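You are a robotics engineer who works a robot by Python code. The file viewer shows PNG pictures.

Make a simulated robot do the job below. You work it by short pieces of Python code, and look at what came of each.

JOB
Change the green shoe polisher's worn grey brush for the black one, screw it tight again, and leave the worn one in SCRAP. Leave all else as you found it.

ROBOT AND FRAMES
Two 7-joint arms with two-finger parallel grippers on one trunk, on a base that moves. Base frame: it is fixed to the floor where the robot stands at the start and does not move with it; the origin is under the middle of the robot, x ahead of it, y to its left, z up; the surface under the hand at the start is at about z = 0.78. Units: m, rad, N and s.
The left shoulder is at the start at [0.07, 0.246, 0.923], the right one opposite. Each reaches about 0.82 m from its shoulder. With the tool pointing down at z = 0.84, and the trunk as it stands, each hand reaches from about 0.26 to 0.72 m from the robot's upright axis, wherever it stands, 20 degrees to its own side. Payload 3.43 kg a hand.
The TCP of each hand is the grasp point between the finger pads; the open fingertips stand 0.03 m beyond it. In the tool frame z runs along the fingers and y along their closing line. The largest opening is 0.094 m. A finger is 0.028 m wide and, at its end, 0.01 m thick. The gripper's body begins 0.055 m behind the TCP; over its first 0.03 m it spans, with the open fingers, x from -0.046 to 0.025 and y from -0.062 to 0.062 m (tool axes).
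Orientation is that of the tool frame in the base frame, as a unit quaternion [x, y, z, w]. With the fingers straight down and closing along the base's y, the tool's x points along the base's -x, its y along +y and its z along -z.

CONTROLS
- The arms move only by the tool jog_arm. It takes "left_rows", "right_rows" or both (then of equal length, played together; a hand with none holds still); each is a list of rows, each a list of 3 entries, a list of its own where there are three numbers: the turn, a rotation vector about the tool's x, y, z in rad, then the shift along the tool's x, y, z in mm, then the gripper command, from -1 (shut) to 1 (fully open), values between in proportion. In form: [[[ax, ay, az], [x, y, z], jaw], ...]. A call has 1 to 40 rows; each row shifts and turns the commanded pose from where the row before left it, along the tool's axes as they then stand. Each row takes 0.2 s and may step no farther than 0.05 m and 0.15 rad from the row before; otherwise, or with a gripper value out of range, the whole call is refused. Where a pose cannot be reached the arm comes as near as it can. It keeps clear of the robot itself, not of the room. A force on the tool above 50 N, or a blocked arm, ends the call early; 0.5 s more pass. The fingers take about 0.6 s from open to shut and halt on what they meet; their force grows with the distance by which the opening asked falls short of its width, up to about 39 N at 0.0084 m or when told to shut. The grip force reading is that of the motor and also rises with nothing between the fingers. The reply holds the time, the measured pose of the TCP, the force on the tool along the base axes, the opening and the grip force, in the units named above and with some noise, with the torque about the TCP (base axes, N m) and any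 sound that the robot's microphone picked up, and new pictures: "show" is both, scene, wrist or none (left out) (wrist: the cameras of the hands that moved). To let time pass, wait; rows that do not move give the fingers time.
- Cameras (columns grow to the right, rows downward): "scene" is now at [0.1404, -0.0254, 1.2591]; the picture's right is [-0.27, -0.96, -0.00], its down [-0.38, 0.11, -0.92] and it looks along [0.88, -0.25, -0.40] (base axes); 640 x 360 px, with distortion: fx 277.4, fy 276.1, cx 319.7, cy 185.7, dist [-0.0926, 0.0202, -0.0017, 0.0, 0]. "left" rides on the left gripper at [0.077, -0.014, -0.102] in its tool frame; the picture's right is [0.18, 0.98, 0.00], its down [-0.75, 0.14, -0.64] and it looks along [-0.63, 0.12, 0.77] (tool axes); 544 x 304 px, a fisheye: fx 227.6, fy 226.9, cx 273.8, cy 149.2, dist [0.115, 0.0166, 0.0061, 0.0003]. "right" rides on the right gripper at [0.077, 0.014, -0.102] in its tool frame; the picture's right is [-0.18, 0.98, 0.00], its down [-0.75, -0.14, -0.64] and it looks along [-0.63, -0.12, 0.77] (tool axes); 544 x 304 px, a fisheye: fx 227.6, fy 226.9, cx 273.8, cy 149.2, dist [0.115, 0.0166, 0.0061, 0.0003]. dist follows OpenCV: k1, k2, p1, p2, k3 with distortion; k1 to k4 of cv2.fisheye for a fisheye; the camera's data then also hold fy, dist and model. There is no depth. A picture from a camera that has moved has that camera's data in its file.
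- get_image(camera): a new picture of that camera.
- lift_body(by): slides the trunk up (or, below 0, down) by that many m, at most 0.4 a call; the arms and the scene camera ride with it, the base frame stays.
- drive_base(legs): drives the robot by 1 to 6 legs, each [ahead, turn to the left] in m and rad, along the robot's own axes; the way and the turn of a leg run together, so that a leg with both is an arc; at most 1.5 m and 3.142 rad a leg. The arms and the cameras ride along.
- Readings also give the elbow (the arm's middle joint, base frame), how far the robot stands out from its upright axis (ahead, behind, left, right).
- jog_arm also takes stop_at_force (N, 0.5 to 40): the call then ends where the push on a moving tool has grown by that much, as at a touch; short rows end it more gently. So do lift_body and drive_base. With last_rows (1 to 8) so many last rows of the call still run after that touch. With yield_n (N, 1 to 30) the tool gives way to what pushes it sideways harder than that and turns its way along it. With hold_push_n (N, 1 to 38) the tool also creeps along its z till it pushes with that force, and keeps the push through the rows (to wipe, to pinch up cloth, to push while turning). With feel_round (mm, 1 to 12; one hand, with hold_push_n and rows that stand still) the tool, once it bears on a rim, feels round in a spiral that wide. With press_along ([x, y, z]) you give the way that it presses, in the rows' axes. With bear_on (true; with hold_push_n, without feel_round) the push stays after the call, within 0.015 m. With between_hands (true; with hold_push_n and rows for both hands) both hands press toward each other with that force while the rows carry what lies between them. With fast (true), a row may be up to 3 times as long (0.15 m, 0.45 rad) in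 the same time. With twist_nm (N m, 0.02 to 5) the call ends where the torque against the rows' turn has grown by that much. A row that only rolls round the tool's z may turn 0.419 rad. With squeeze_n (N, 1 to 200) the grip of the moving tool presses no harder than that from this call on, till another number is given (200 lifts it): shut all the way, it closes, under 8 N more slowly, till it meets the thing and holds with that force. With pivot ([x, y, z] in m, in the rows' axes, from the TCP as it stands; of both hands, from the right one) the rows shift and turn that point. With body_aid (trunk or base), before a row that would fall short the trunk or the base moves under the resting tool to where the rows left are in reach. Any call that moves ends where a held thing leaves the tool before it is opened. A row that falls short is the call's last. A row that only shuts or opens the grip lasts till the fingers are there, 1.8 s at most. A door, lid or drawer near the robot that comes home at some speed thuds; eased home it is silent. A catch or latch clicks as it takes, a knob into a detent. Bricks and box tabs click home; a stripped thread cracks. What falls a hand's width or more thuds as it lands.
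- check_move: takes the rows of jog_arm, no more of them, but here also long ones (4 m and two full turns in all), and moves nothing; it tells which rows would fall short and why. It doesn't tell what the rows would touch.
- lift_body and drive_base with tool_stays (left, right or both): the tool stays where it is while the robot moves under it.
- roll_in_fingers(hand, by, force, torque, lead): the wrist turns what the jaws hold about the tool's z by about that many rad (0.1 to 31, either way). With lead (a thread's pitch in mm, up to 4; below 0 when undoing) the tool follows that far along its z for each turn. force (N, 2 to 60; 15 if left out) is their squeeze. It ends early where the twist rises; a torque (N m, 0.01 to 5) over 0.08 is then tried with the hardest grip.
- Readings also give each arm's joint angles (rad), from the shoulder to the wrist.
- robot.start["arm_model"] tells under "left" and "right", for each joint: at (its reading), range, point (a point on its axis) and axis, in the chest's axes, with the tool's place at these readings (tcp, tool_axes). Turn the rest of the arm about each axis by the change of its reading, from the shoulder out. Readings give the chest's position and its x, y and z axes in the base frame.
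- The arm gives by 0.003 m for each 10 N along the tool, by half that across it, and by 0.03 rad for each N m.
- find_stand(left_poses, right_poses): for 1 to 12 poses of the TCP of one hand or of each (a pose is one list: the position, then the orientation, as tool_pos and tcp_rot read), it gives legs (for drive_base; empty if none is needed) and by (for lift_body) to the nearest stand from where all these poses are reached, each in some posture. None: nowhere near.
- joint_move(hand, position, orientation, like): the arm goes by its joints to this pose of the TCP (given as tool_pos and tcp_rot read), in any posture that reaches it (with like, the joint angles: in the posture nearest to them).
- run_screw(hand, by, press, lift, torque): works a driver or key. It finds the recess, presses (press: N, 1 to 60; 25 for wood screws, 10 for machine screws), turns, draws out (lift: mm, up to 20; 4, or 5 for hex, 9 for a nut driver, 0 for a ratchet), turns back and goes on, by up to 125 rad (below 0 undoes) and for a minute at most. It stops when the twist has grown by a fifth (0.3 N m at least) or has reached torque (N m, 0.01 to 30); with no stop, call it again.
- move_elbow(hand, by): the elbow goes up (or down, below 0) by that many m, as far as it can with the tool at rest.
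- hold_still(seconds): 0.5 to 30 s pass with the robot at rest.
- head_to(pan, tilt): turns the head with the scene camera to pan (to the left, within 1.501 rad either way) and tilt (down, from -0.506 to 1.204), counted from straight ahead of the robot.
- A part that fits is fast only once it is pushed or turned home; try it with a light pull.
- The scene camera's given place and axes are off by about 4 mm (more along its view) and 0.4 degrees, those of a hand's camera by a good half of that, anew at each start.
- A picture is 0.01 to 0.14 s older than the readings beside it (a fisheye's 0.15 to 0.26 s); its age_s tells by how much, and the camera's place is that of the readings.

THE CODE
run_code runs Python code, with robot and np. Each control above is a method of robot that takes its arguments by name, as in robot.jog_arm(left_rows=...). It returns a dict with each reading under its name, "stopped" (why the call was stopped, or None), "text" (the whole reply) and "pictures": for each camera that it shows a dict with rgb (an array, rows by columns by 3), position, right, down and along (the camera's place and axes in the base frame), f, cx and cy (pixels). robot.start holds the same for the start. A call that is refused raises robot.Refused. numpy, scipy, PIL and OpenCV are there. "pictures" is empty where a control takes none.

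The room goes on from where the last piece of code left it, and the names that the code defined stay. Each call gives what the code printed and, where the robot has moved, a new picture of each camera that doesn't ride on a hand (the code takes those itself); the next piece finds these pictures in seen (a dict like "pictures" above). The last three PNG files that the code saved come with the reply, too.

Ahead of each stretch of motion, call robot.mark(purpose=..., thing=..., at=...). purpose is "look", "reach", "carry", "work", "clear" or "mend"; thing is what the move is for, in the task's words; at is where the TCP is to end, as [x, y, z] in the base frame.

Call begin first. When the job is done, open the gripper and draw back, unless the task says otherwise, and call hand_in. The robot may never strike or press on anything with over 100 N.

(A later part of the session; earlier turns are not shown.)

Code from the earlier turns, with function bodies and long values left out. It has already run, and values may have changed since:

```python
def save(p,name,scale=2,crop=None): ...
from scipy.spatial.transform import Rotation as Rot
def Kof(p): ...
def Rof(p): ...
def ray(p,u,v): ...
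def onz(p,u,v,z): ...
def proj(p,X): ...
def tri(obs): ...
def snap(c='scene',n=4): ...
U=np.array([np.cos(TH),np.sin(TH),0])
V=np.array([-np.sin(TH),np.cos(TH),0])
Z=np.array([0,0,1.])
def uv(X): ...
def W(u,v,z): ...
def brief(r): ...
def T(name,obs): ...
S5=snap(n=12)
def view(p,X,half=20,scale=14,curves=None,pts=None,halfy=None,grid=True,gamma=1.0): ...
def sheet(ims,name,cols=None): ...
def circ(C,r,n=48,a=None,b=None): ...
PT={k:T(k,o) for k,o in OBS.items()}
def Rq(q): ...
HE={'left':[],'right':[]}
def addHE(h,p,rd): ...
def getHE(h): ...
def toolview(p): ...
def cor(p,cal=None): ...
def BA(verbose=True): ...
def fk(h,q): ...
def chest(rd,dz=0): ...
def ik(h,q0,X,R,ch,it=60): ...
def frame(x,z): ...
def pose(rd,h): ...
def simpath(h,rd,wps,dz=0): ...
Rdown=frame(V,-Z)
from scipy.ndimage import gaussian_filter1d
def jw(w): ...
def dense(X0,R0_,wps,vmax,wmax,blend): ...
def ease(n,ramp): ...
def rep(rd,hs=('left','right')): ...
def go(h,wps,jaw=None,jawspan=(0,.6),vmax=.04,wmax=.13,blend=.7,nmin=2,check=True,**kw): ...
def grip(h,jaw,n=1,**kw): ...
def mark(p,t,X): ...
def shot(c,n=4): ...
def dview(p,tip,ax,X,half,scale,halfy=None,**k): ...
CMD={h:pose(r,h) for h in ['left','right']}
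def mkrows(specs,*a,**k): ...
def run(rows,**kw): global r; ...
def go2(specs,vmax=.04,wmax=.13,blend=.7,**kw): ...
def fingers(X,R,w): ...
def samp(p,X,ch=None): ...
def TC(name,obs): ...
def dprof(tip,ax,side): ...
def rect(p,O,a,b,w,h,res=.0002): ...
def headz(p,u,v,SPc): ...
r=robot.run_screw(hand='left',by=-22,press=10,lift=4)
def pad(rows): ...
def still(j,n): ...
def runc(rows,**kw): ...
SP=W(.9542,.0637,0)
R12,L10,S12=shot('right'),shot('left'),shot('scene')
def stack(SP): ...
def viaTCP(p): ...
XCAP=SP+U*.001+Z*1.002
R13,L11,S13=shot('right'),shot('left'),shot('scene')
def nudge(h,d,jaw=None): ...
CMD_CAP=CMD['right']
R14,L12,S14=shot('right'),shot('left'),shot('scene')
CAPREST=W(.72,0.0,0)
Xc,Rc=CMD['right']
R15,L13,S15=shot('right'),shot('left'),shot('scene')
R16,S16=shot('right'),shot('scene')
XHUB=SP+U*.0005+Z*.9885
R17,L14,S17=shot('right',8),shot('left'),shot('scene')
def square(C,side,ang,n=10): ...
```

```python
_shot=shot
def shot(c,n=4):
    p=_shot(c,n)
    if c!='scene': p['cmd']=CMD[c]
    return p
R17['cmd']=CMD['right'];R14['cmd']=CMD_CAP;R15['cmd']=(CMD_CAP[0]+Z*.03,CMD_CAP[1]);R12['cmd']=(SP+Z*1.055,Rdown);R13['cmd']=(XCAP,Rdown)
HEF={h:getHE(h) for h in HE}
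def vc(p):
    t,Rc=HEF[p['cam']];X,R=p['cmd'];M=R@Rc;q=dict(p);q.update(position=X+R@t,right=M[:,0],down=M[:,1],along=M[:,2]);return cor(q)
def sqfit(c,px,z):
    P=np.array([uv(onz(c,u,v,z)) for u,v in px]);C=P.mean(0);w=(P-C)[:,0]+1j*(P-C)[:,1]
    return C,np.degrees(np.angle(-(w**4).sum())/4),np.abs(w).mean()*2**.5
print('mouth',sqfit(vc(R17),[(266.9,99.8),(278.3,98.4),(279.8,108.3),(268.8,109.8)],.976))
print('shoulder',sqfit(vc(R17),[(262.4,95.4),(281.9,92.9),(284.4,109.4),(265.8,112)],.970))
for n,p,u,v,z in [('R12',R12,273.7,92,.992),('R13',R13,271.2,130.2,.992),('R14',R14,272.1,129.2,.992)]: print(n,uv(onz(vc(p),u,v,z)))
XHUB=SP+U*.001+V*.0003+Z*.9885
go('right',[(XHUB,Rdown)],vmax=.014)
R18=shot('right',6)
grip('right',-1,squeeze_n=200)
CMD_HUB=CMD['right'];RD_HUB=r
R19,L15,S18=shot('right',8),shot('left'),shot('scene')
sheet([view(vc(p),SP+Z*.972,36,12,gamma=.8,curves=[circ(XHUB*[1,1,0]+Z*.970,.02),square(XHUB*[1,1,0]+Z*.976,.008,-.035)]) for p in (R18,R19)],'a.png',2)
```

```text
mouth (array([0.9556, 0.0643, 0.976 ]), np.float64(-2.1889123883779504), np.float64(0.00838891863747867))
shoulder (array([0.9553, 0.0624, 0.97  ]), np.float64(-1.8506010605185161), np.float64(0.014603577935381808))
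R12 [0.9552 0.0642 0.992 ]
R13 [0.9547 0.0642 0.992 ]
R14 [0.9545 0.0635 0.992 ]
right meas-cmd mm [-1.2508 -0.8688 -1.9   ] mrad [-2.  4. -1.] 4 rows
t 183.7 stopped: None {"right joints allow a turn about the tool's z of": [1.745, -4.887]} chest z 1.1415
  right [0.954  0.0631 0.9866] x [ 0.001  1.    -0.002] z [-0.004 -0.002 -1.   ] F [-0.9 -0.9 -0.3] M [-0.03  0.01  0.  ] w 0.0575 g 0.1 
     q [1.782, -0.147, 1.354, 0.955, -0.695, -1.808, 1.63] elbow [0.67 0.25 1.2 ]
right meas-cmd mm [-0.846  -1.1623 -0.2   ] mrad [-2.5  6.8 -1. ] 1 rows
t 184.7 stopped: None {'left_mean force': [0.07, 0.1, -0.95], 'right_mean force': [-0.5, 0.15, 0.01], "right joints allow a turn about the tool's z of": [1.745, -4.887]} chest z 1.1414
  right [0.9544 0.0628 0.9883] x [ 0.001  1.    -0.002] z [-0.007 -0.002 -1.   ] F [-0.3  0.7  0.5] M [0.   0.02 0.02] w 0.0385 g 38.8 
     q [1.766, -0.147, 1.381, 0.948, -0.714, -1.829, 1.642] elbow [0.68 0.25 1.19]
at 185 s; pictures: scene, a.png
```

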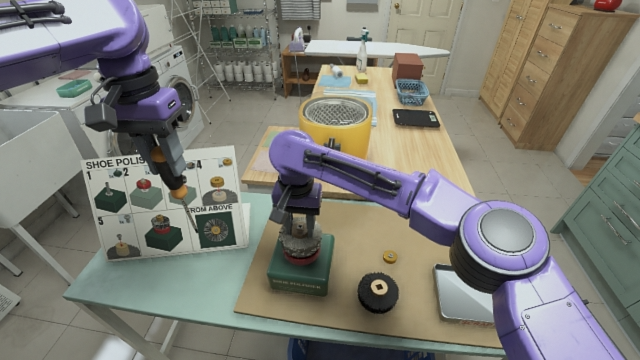

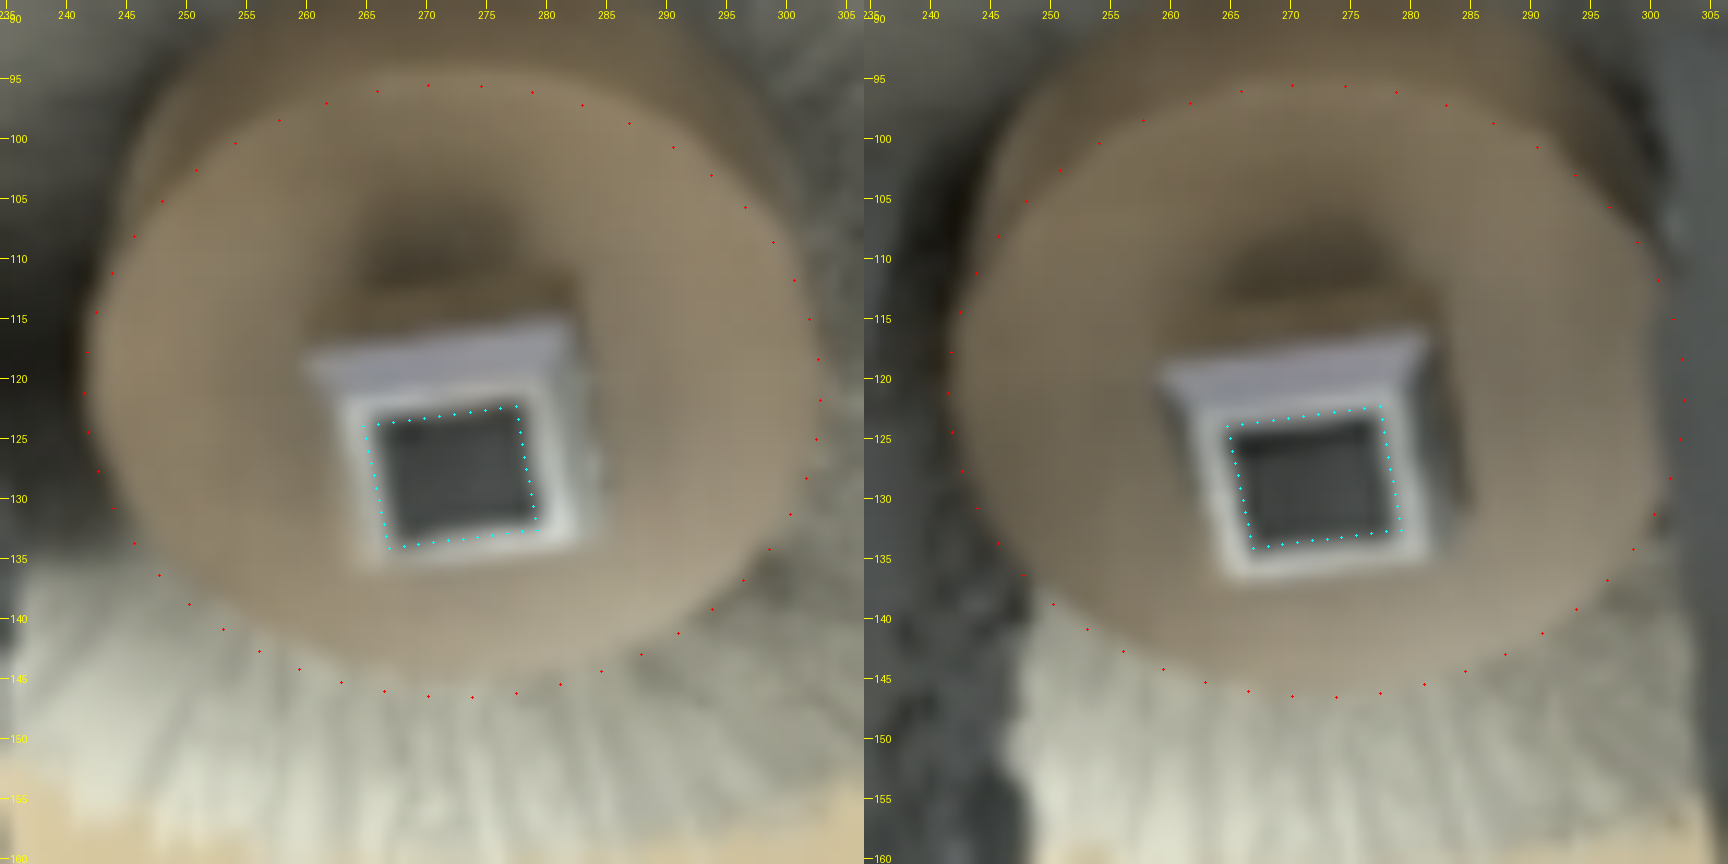

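```python
tc=np.array([uv(onz(cor(S5),u/2.5,v/2.5,.819)) for u,v in [(1153,519),(1346,534),(1427,681),(1190,662)]]);print(tc,tc.mean(0))
TRAY=W(tc.mean(0)[0],tc.mean(0)[1],0)
mark('carry','the worn grey brush',TRAY+Z*.859)
go('right',[(XHUB+Z*.072,Rdown)],vmax=.012,stop_at_force=12)
R20,L16,S19=shot('right',8),shot('left'),shot('scene')
sheet([view(vc(R20),np.array([272,120]),34,12,gamma=.8),view(cor(L16),SP+Z*.975,51,8,gamma=.8),view(cor(S19),SP+Z*.975,51,8,gamma=.8)],'a.png',2)
```

```text
[[0.608  0.0247 0.819 ]
 [0.4392 0.0262 0.819 ]
 [0.446  0.1719 0.819 ]
 [0.6177 0.1689 0.819 ]] [0.5277 0.0979 0.819 ]
right meas-cmd mm [ 0.7348 -1.1966 -2.901 ] mrad [-2.5  6.8 -1. ] 9 rows
t 188.2 stopped: None {"right joints allow a turn about the tool's z of": [1.571, -5.236]} chest z 1.1408
  right [0.9559 0.0628 1.0576] x [ 0.001  1.    -0.002] z [-0.007 -0.002 -1.   ] F [-0.4  0.2 -0.1] M [0.01 0.01 0.03] w 0.0385 g 39.4 
     q [1.88, -0.175, 1.431, 0.866, -0.564, -1.99, 1.682] elbow [0.68 0.26 1.22]
at 188 s; pictures: scene, a.png
```

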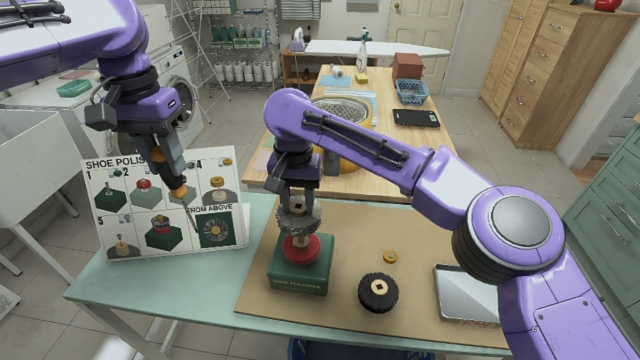

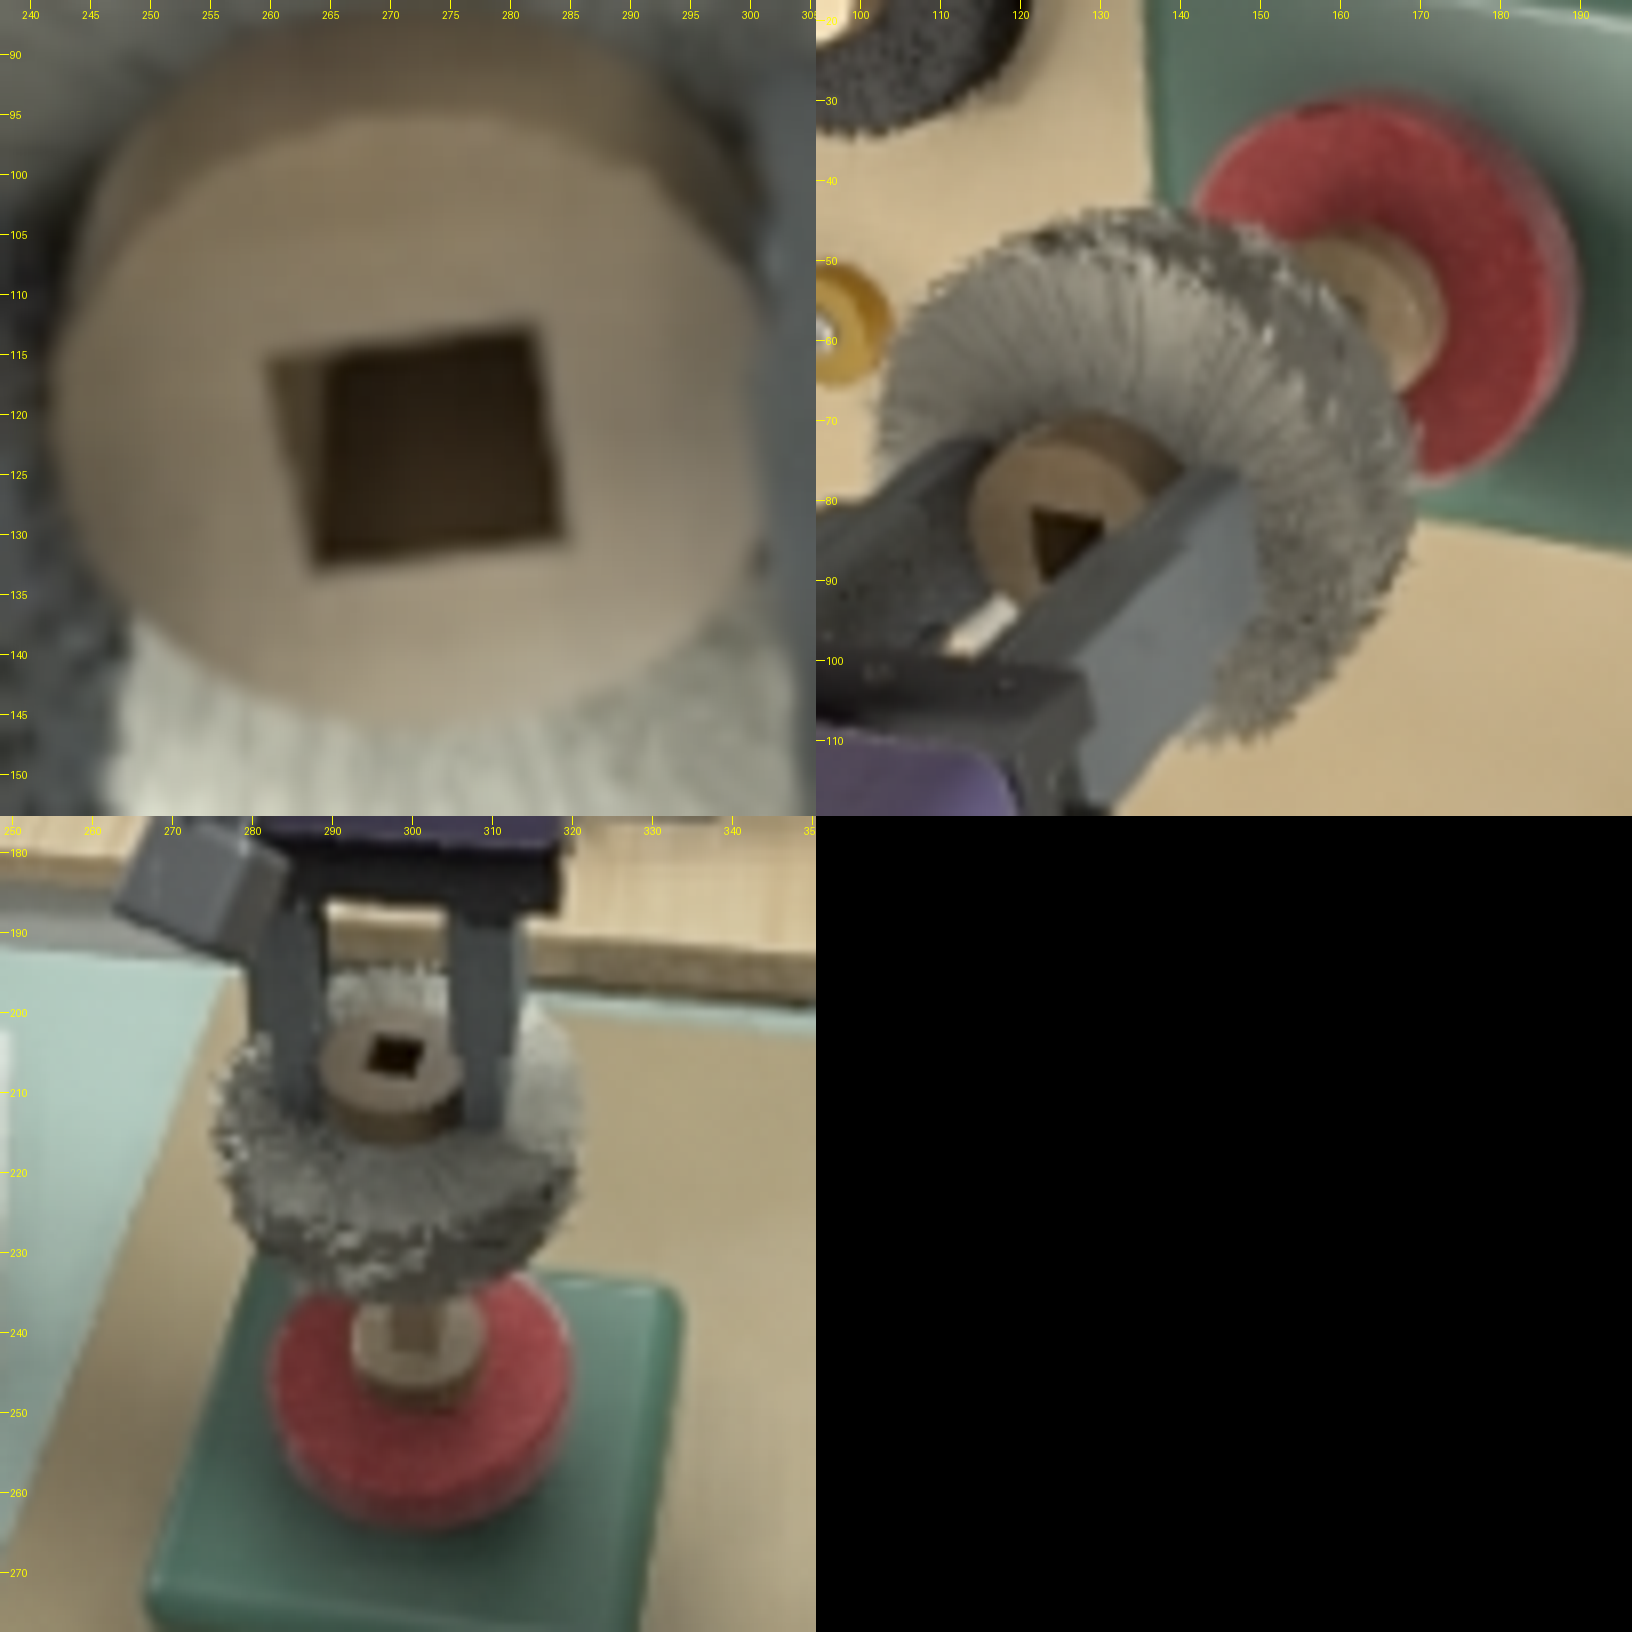

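```python
REFSQ=[(259.4,115.0),(282.3,112.2),(284.7,130.8),(263.5,133.6)]
print(sqfit(vc(R20),REFSQ,.970+.072))
go('right',[(W(.82,.075,1.06),Rdown),(TRAY+U*.02+Z*.96,Rdown),(TRAY+Z*.92,Rdown),(TRAY+Z*.872,Rdown,.02)],vmax=.04)
if not r['stopped']:
    go('right',[(TRAY+Z*.852,Rdown)],vmax=.0025,stop_at_force=3)
R21,S20=shot('right'),shot('scene')
save(R21,'a.png',2);sheet([view(cor(S20),TRAY+Z*.82,51,8,gamma=.8),view(cor(S20),SP+Z*.95,34,12,gamma=.8)],'b.png')
```

```text
(array([0.9554, 0.0639, 1.042 ]), np.float64(-2.2369814286231477), np.float64(0.014667319826335552))
right meas-cmd mm [-0.6673 -0.5242 -2.199 ] mrad [-0.4  2.8 -1. ] 17 rows
t 192.1 stopped: None {"right joints allow a turn about the tool's z of": [1.92, -4.189]} chest z 1.1397
  right [0.5271 0.0974 0.8698] x [ 0.001  1.    -0.   ] z [-0.003 -0.    -1.   ] F [ 0.2  0.1 -1. ] M [-0.   -0.03  0.  ] w 0.0385 g 38.7 
     q [1.602, 1.117, 1.316, 1.752, -1.122, -1.607, 1.112] elbow [0.36 0.38 1.14]
right meas-cmd mm [-0.7766 -1.186   6.801 ] mrad [-1.6  1.2 -1. ] 11 rows
t 194.4 stopped: stopped in row 9 (right hand): the force on the tool changed by as much as was asked; the commanded pose now lies on the row's line, as far along as the tool got {"right joints allow a turn about the tool's z of": [1.92, -4.189], 'stopped in row 9 (right hand)': "the force on the tool changed by as much as was asked; the commanded pose now lies on the row's line, as far along as the tool got"} chest z 1.1396
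  right [0.5269 0.0967 0.8588] x [ 0.001  1.    -0.002] z [-0.001 -0.002 -1.   ] F [ 0.6 -0.2  0. ] M [0.01 0.   0.  ] w 0.0385 g 38.8 
     q [1.587, 1.11, 1.3, 1.742, -1.145, -1.571, 1.096] elbow [0.36 0.38 1.14]
at 194 s; pictures: scene, a.png, b.png
```

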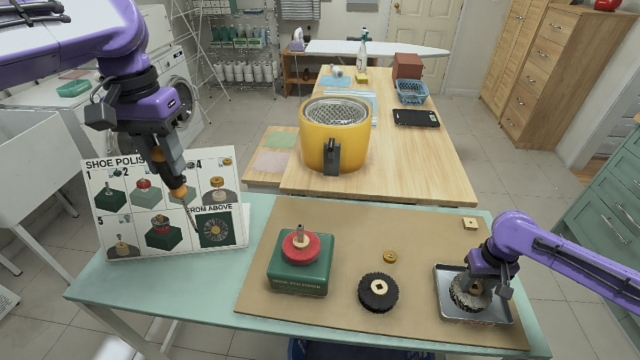

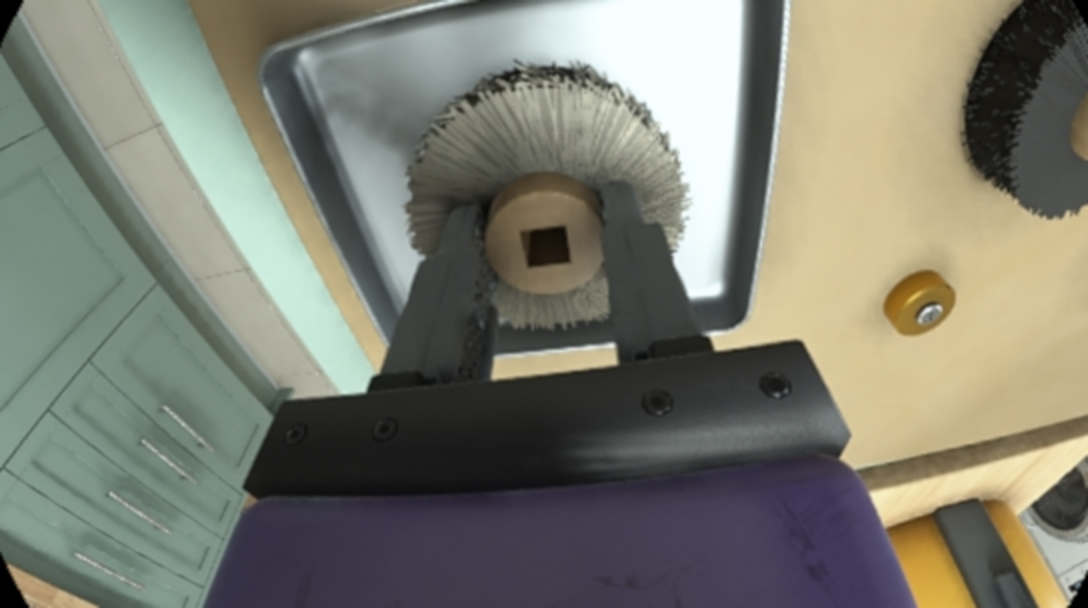

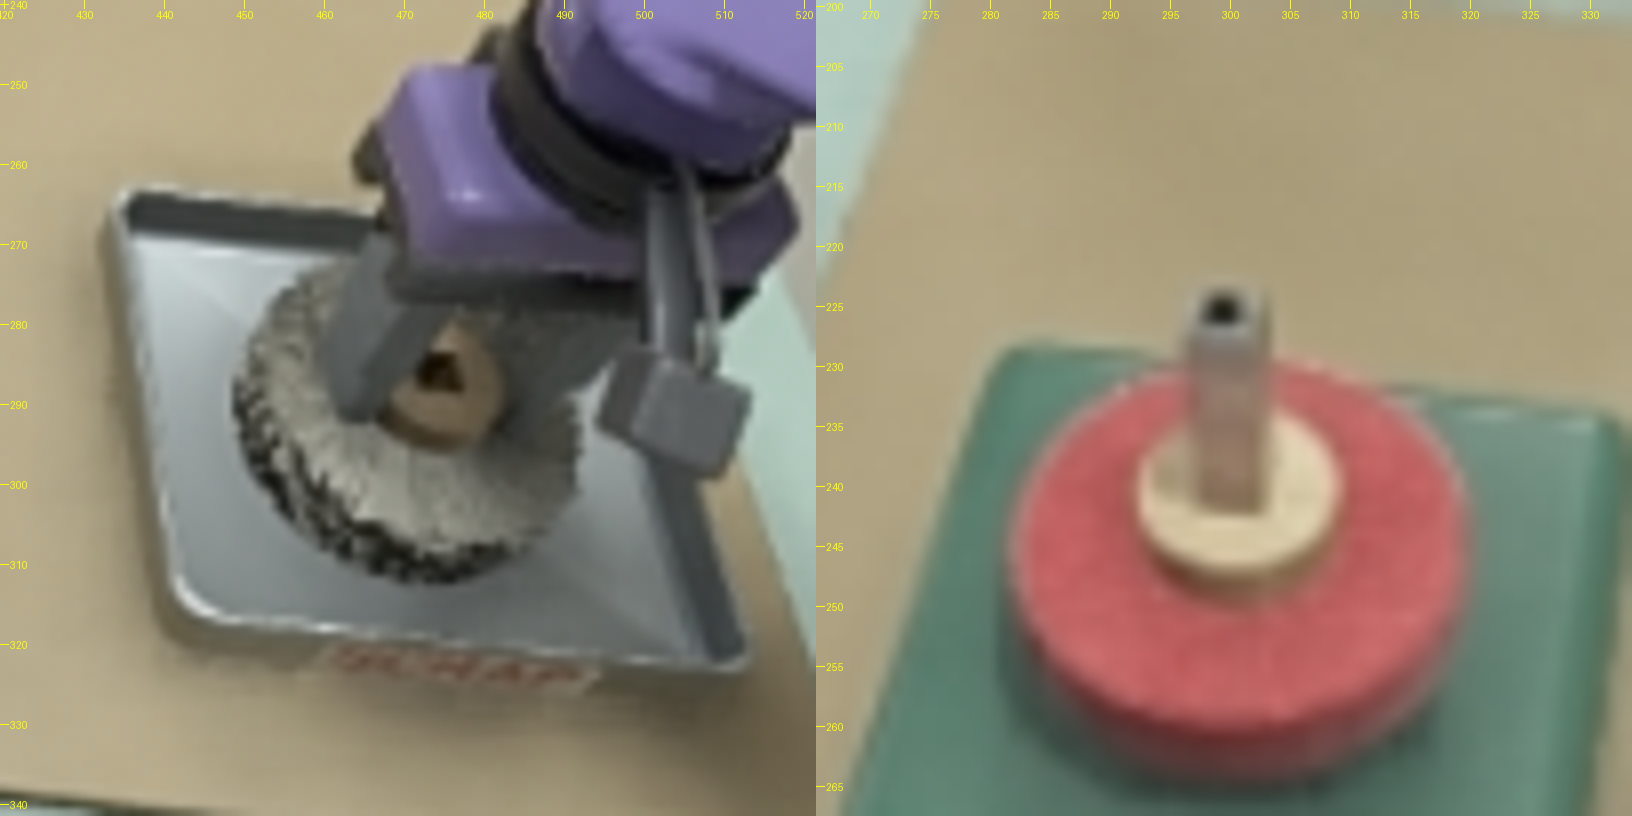

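```python
CMD['right']=(TRAY+Z*.8597,Rdown)
mark('clear','the worn grey brush',TRAY+Z*.8597)
grip('right',jw(.058))
BB=np.mean([PT[k] for k in['bA','bB','bC','bD']],0);B0=BB*[1,1,0]
P=np.array([uv(PT[k]-BB) for k in['bA','bB','bC','bD']]);w=P[:,0]+1j*P[:,1];angB=np.angle(-(w**4).sum())/4;print(uv(BB),np.degrees(angB))
def yaw(a): return Rot.from_rotvec(Z*a).as_matrix()@Rdown
RB=yaw(angB+np.radians(2.2));XB=B0+Z*.8565
mark('reach','the black brush',XB)
go('right',[(TRAY+Z*.925,Rdown),(XB+Z*.07,RB),(XB+Z*.028,RB)],vmax=.035,blend=.6)
R22=shot('right',6)
sheet([view(vc(R22),B0+Z*.838,32,16,gamma=.9,curves=[circ(B0+Z*.838,.02),square(B0+Z*.838,.0146,angB)])],'a.png')
```

```text
right meas-cmd mm [-0.8126 -1.407  -1.2   ] mrad [ 0.  0. -1.] 1 rows
t 194.9 stopped: None {'left_mean force': [0.15, -0.18, -0.93], 'right_mean force': [-0.19, -0.03, 0.14], "right joints allow a turn about the tool's z of": [1.92, -4.189]} chest z 1.1397
  right [0.5269 0.0965 0.8585] x [0.001 1.    0.   ] z [ 0.  0. -1.] F [-0.2 -0.3  0.9] M [ 0.01  0.   -0.01] w 0.0576 g 0.1 
     q [1.587, 1.11, 1.3, 1.742, -1.145, -1.571, 1.096] elbow [0.36 0.38 1.14]
[0.7595 0.1157 0.8396] 23.355298120600086
right meas-cmd mm [-1.0666 -0.6694 -1.6   ] mrad [ 0.8  1.8 -1.6] 12 rows
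t 197.9 stopped: None {"right joints allow a turn about the tool's z of": [2.967, -4.363]} chest z 1.1407
  right [0.7585 0.1151 0.8829] x [-0.43   0.903  0.002] z [-0.002  0.001 -1.   ] F [-0.5 -1.   0.1] M [ 0.03 -0.    0.  ] w 0.0576 g 0.1 
     q [1.609, 0.585, 1.342, 1.754, -1.091, -1.628, 1.206] elbow [0.47 0.27 1.14]
at 198 s; pictures: scene, a.png
```

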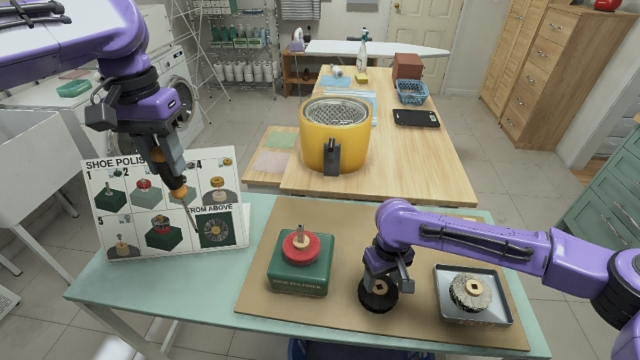

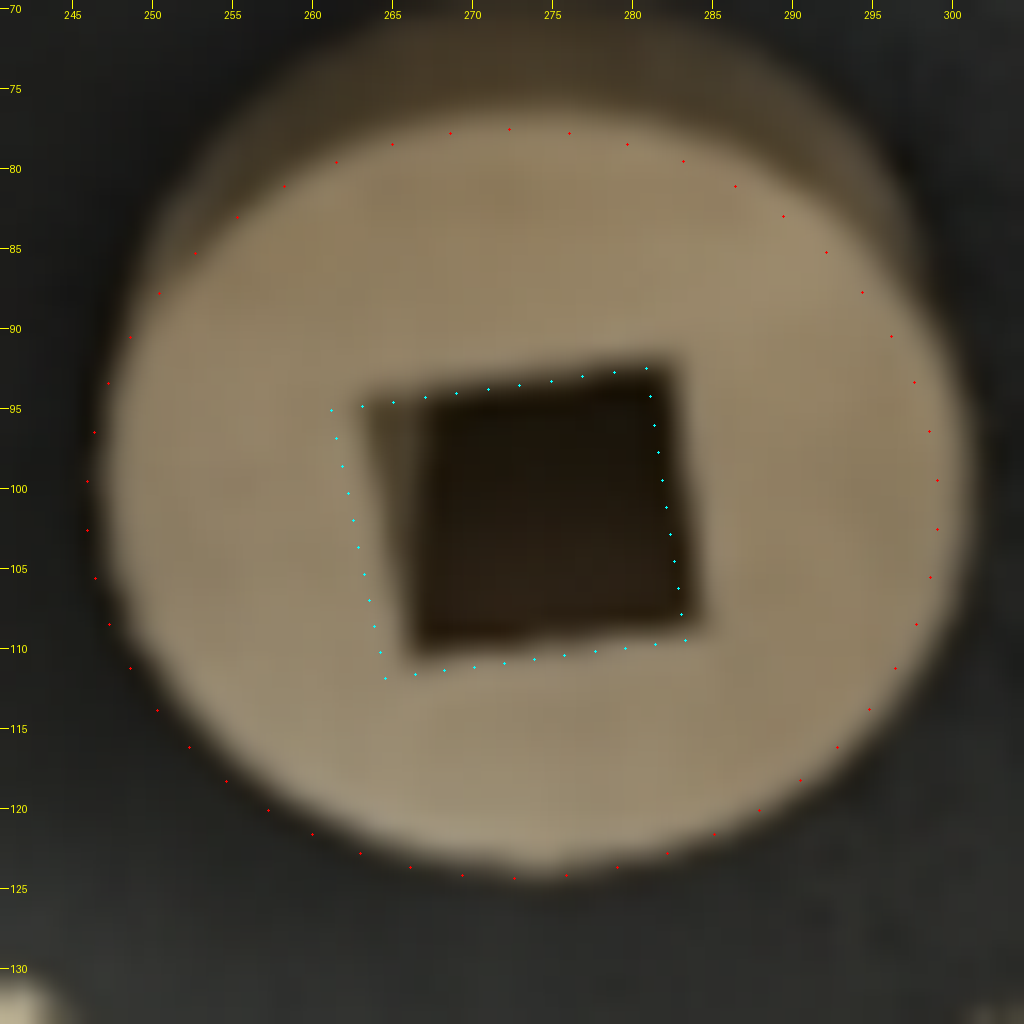

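```python
def edgefit(c,C,side,ang,z):
    # refine a dark square on the plane z by its four edges
    C=C*[1,1,0]+Z*z
    for it in range(3):
        A=[];b=[]
        for k in range(4):
            a=ang+k*np.pi/2;n=U*np.cos(a)+V*np.sin(a);t=np.cross(Z,n)
            for s in np.linspace(-.33,.33,9)*side:
                d=np.linspace(-.002,.002,41);g=gaussian_filter1d(samp(c,C+t*s+np.outer(side/2+d,n)),3,order=1,mode='nearest')
                g=np.clip(g-g.max()*.4,0,None);b.append((g*d).sum()/g.sum());A.append([np.cos(a),np.sin(a),-s,.5])
        x=np.linalg.lstsq(np.array(A),np.array(b),rcond=None)[0];C=C+U*x[0]+V*x[1];ang+=x[2];side+=x[3]
    return C,side,ang
Cref,sref,aref=edgefit(vc(R20),XHUB,.0146,-.039,1.042);print('ref',uv(Cref-XHUB),sref,np.degrees(aref))
Cb,sb,ab=edgefit(vc(R22),B0+RB[:,1]*.001,.0146,angB,.838);print('black',uv(Cb),sb,np.degrees(ab))
RB=yaw(ab-aref);XB=(Cb-RB@Rdown.T@(Cref-XHUB))*[1,1,0]+Z*.8565
go('right',[(XB,RB)],vmax=.014)
grip('right',-1)
R23=shot('right',8)
C2,s2,a2=edgefit(vc(R23),XB,.0146,ab,.838);print('held',RB.T@(C2-XB),Rdown.T@(Cref-XHUB),s2,np.degrees(a2-(ab-aref)))
sheet([view(vc(p),np.array([272,112]),40,10,gamma=.8) for p in (R20,R23)],'a.png')
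```

```text
ref [ 0.0002 -0.0001  0.0535] 0.01451412020596737 -1.341445445495402
black [0.7606 0.1168 0.838 ] 0.014293478854408393 23.2554512749969
right meas-cmd mm [-1.2381  0.1094 -0.3   ] mrad [ 0.   0.  -0.5] 4 rows
t 199.3 stopped: None {"right joints allow a turn about the tool's z of": [2.967, -4.363]} chest z 1.1414
  right [0.7591 0.1168 0.8562] x [-0.416  0.909  0.   ] z [ 0.  0. -1.] F [ 0.4  0.2 -0.5] M [ 0.02 -0.02 -0.03] w 0.0576 g 0.0 
     q [1.546, 0.571, 1.333, 1.731, -1.164, -1.585, 1.204] elbow [0.47 0.27 1.13]
right meas-cmd mm [-1.1198 -0.2727 -0.1   ] mrad [ 0.8  1.8 -3.3] 1 rows
t 200.2 stopped: None {'left_mean force': [0.17, -0.12, -0.84], 'right_mean force': [-0.19, 0.52, 0.51], "right joints allow a turn about the tool's z of": [2.967, -4.363]} chest z 1.1414
  right [0.7592 0.1165 0.8564] x [-0.413  0.911  0.002] z [-0.002  0.001 -1.   ] F [ 0.2 -0.4  0.7] M [ 0.05 -0.02  0.03] w 0.0386 g 38.5 
     q [1.548, 0.571, 1.33, 1.728, -1.162, -1.583, 1.206] elbow [0.47 0.27 1.13]
held [0.0001 0.0002 0.0185] [-0.0001  0.0002 -0.0535] 0.014500231355786234 -0.8353125962842136
at 200 s; pictures: scene, a.png
```

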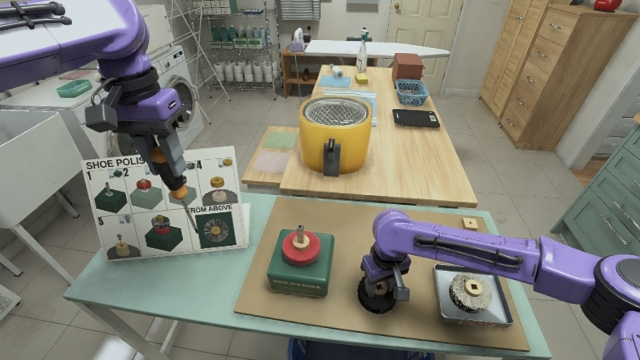

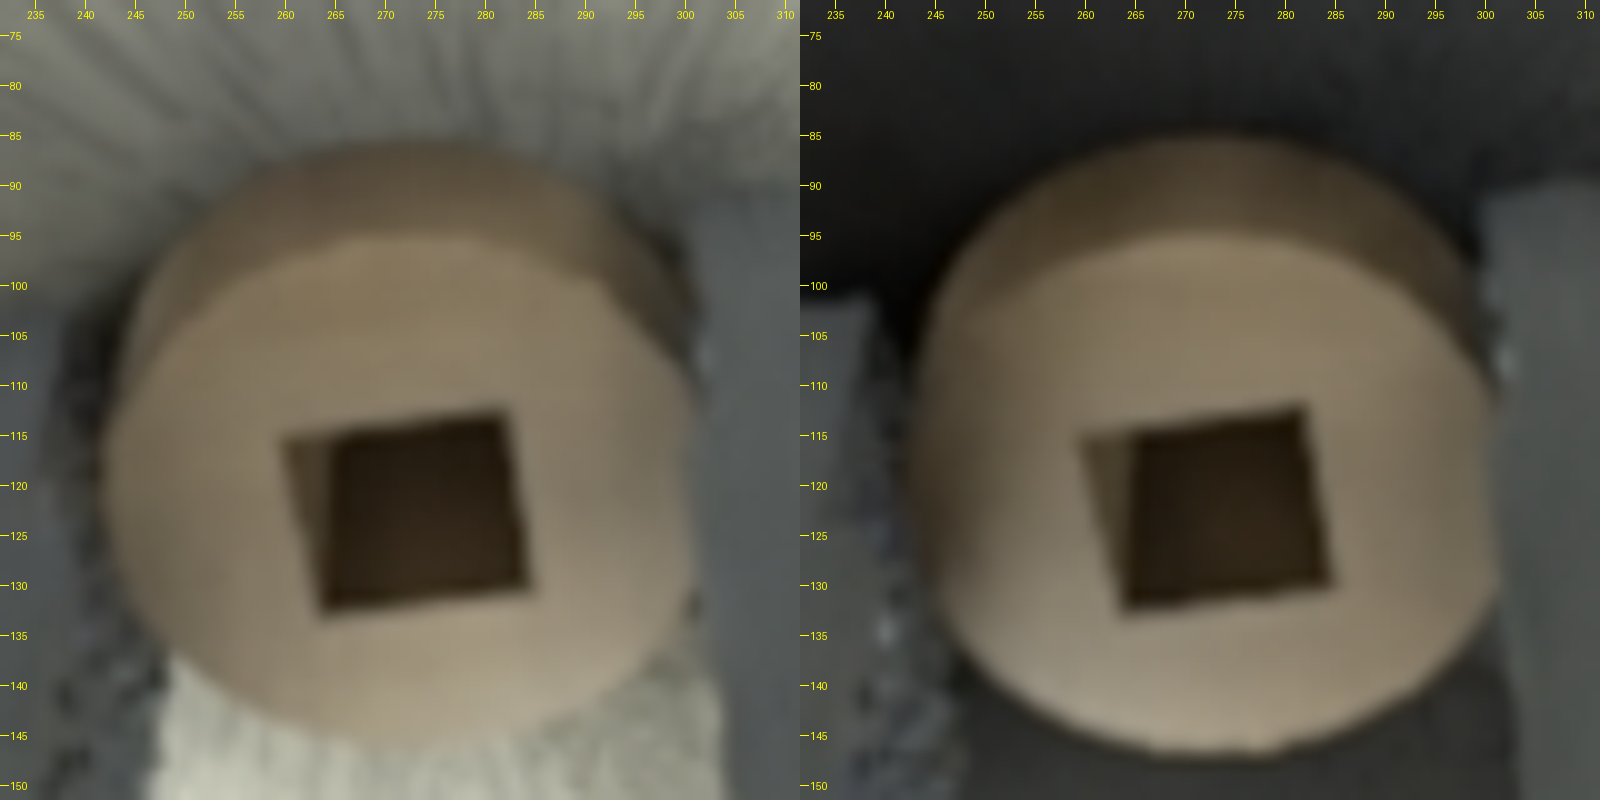

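```python
RI=yaw(np.radians(-.7));XI=XHUB-V*.0002
mark('carry','the black brush',XI)
Xc,Rc=CMD['right']
go('right',[(Xc+Z*.02,Rc,.014),(W(.785,.11,.99),yaw(.25)),(W(.86,.088,1.072),yaw(.08)),(XI+Z*.072,RI)],vmax=.035,blend=.6)
R24,L17,S21=shot('right',8),shot('left',6),shot('scene',6)
C3,s3,a3=edgefit(vc(R24),XI,.0146,aref,1.042);print('in hand',uv(C3-Cref),np.degrees(a3),np.degrees(aref))
def same(p,ref): q=dict(ref);q['rgb']=p['rgb'];return q
sheet([view(same(p,L16),np.array([140,68]),34,12,gamma=.8) for p in (L16,L17)]+[view(same(p,S19),np.array([299,224]),34,12,gamma=.8) for p in (S19,S21)],'a.png',2)
```

```text
right meas-cmd mm [ 1.2656 -1.3574  0.001 ] mrad [0.8 4.4 4. ] 13 rows
t 203.3 stopped: None {"right joints allow a turn about the tool's z of": [1.571, -5.236]} chest z 1.1398
  right [0.9565 0.0624 1.0605] x [0.008 1.    0.001] z [-0.004  0.001 -1.   ] F [-0.2 -0.2 -1.3] M [-0.04 -0.04  0.01] w 0.0386 g 38.3 
     q [1.916, -0.187, 1.363, 0.853, -0.501, -1.955, 1.653] elbow [0.69 0.27 1.23]
in hand [-0. -0.  0.] -1.636239844355664 -1.341445445495402
at 203 s; pictures: scene, a.png
```

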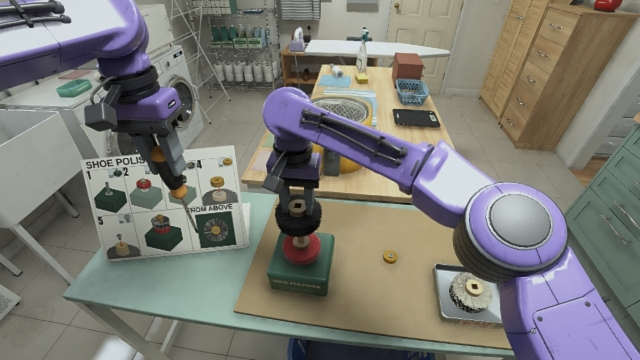

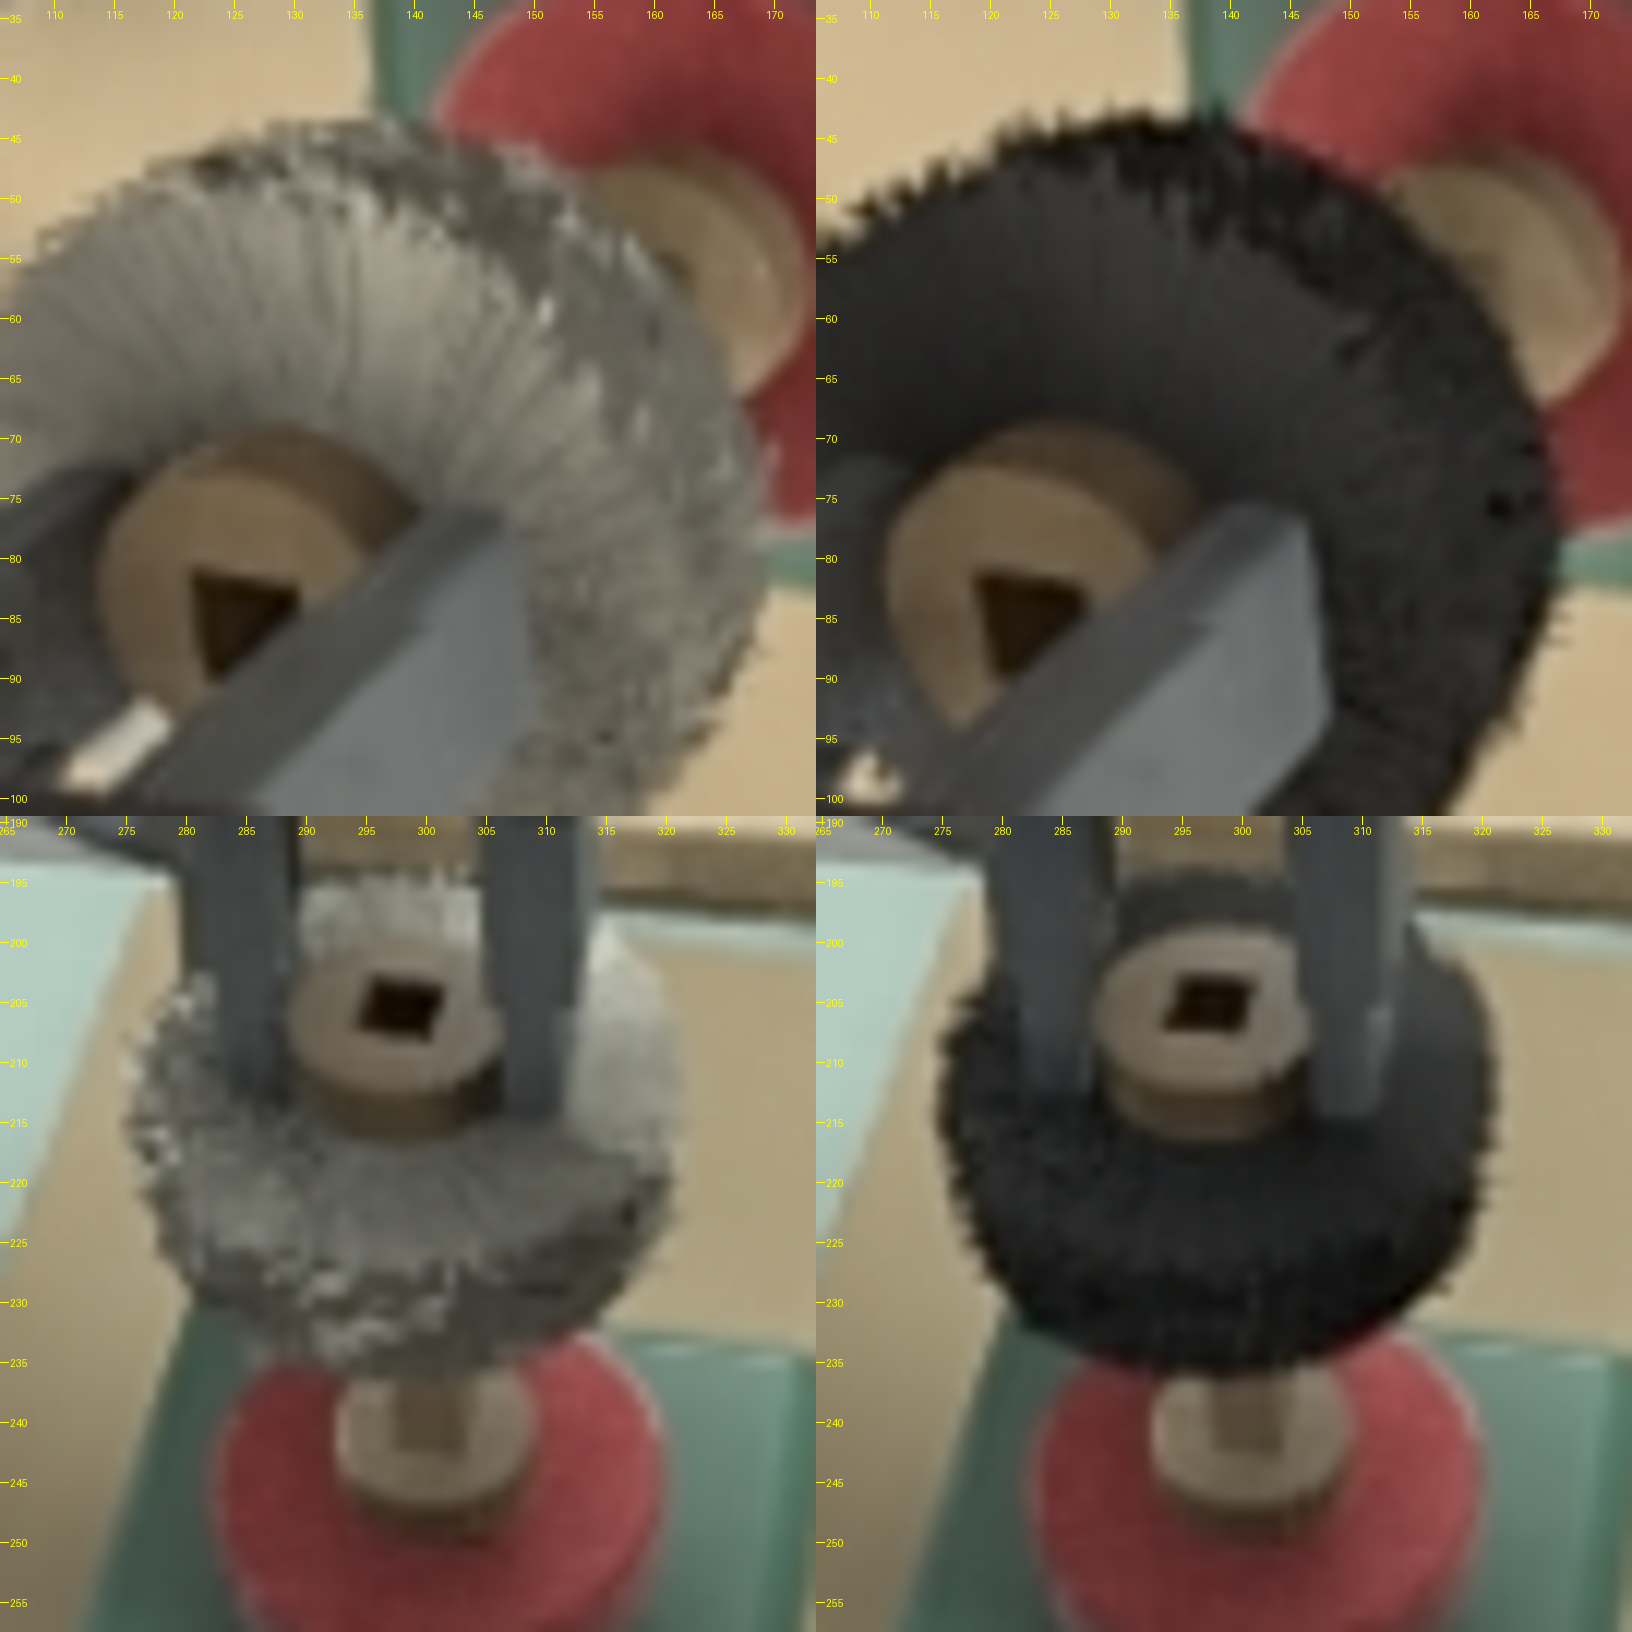

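```python
XI=XI-U*.0004
go('right',[(XI+Z*.058,RI,.005),(XI+Z*.045,RI,.003),(XI+Z*.005,RI,.005),(XI-Z*.004,RI,.002)],stop_at_force=7)
R25,L18,S22=shot('right',8),shot('left',6),shot('scene',6)
sheet([view(same(p,R19),np.array([272,116]),34,12,gamma=.8) for p in (R19,R25)]+[view(same(p,L16),np.array([155,60]),34,12,gamma=.8) for p in (L15,L18)],'a.png',2)
```

```text
right meas-cmd mm [ 0.9811 -0.8363  2.597 ] mrad [-0.4  2.8  5.6] 22 rows
t 208.3 stopped: stopped in row 22 (right hand): the force on the tool changed by as much as was asked; the commanded pose now lies on the row's line, as far along as the tool got {"right joints allow a turn about the tool's z of": [1.571, -4.887], 'stopped in row 22 (right hand)': "the force on the tool changed by as much as was asked; the commanded pose now lies on the row's line, as far along as the tool got"} chest z 1.1395
  right [0.9558 0.063  0.9871] x [ 0.007  1.    -0.   ] z [-0.003 -0.    -1.   ] F [-0.2  0.8  1.3] M [ 0.01 -0.01  0.02] w 0.0386 g 39.4 
     q [1.796, -0.154, 1.33, 0.942, -0.667, -1.798, 1.62] elbow [0.68 0.25 1.2 ]
at 208 s; pictures: scene, a.png
```

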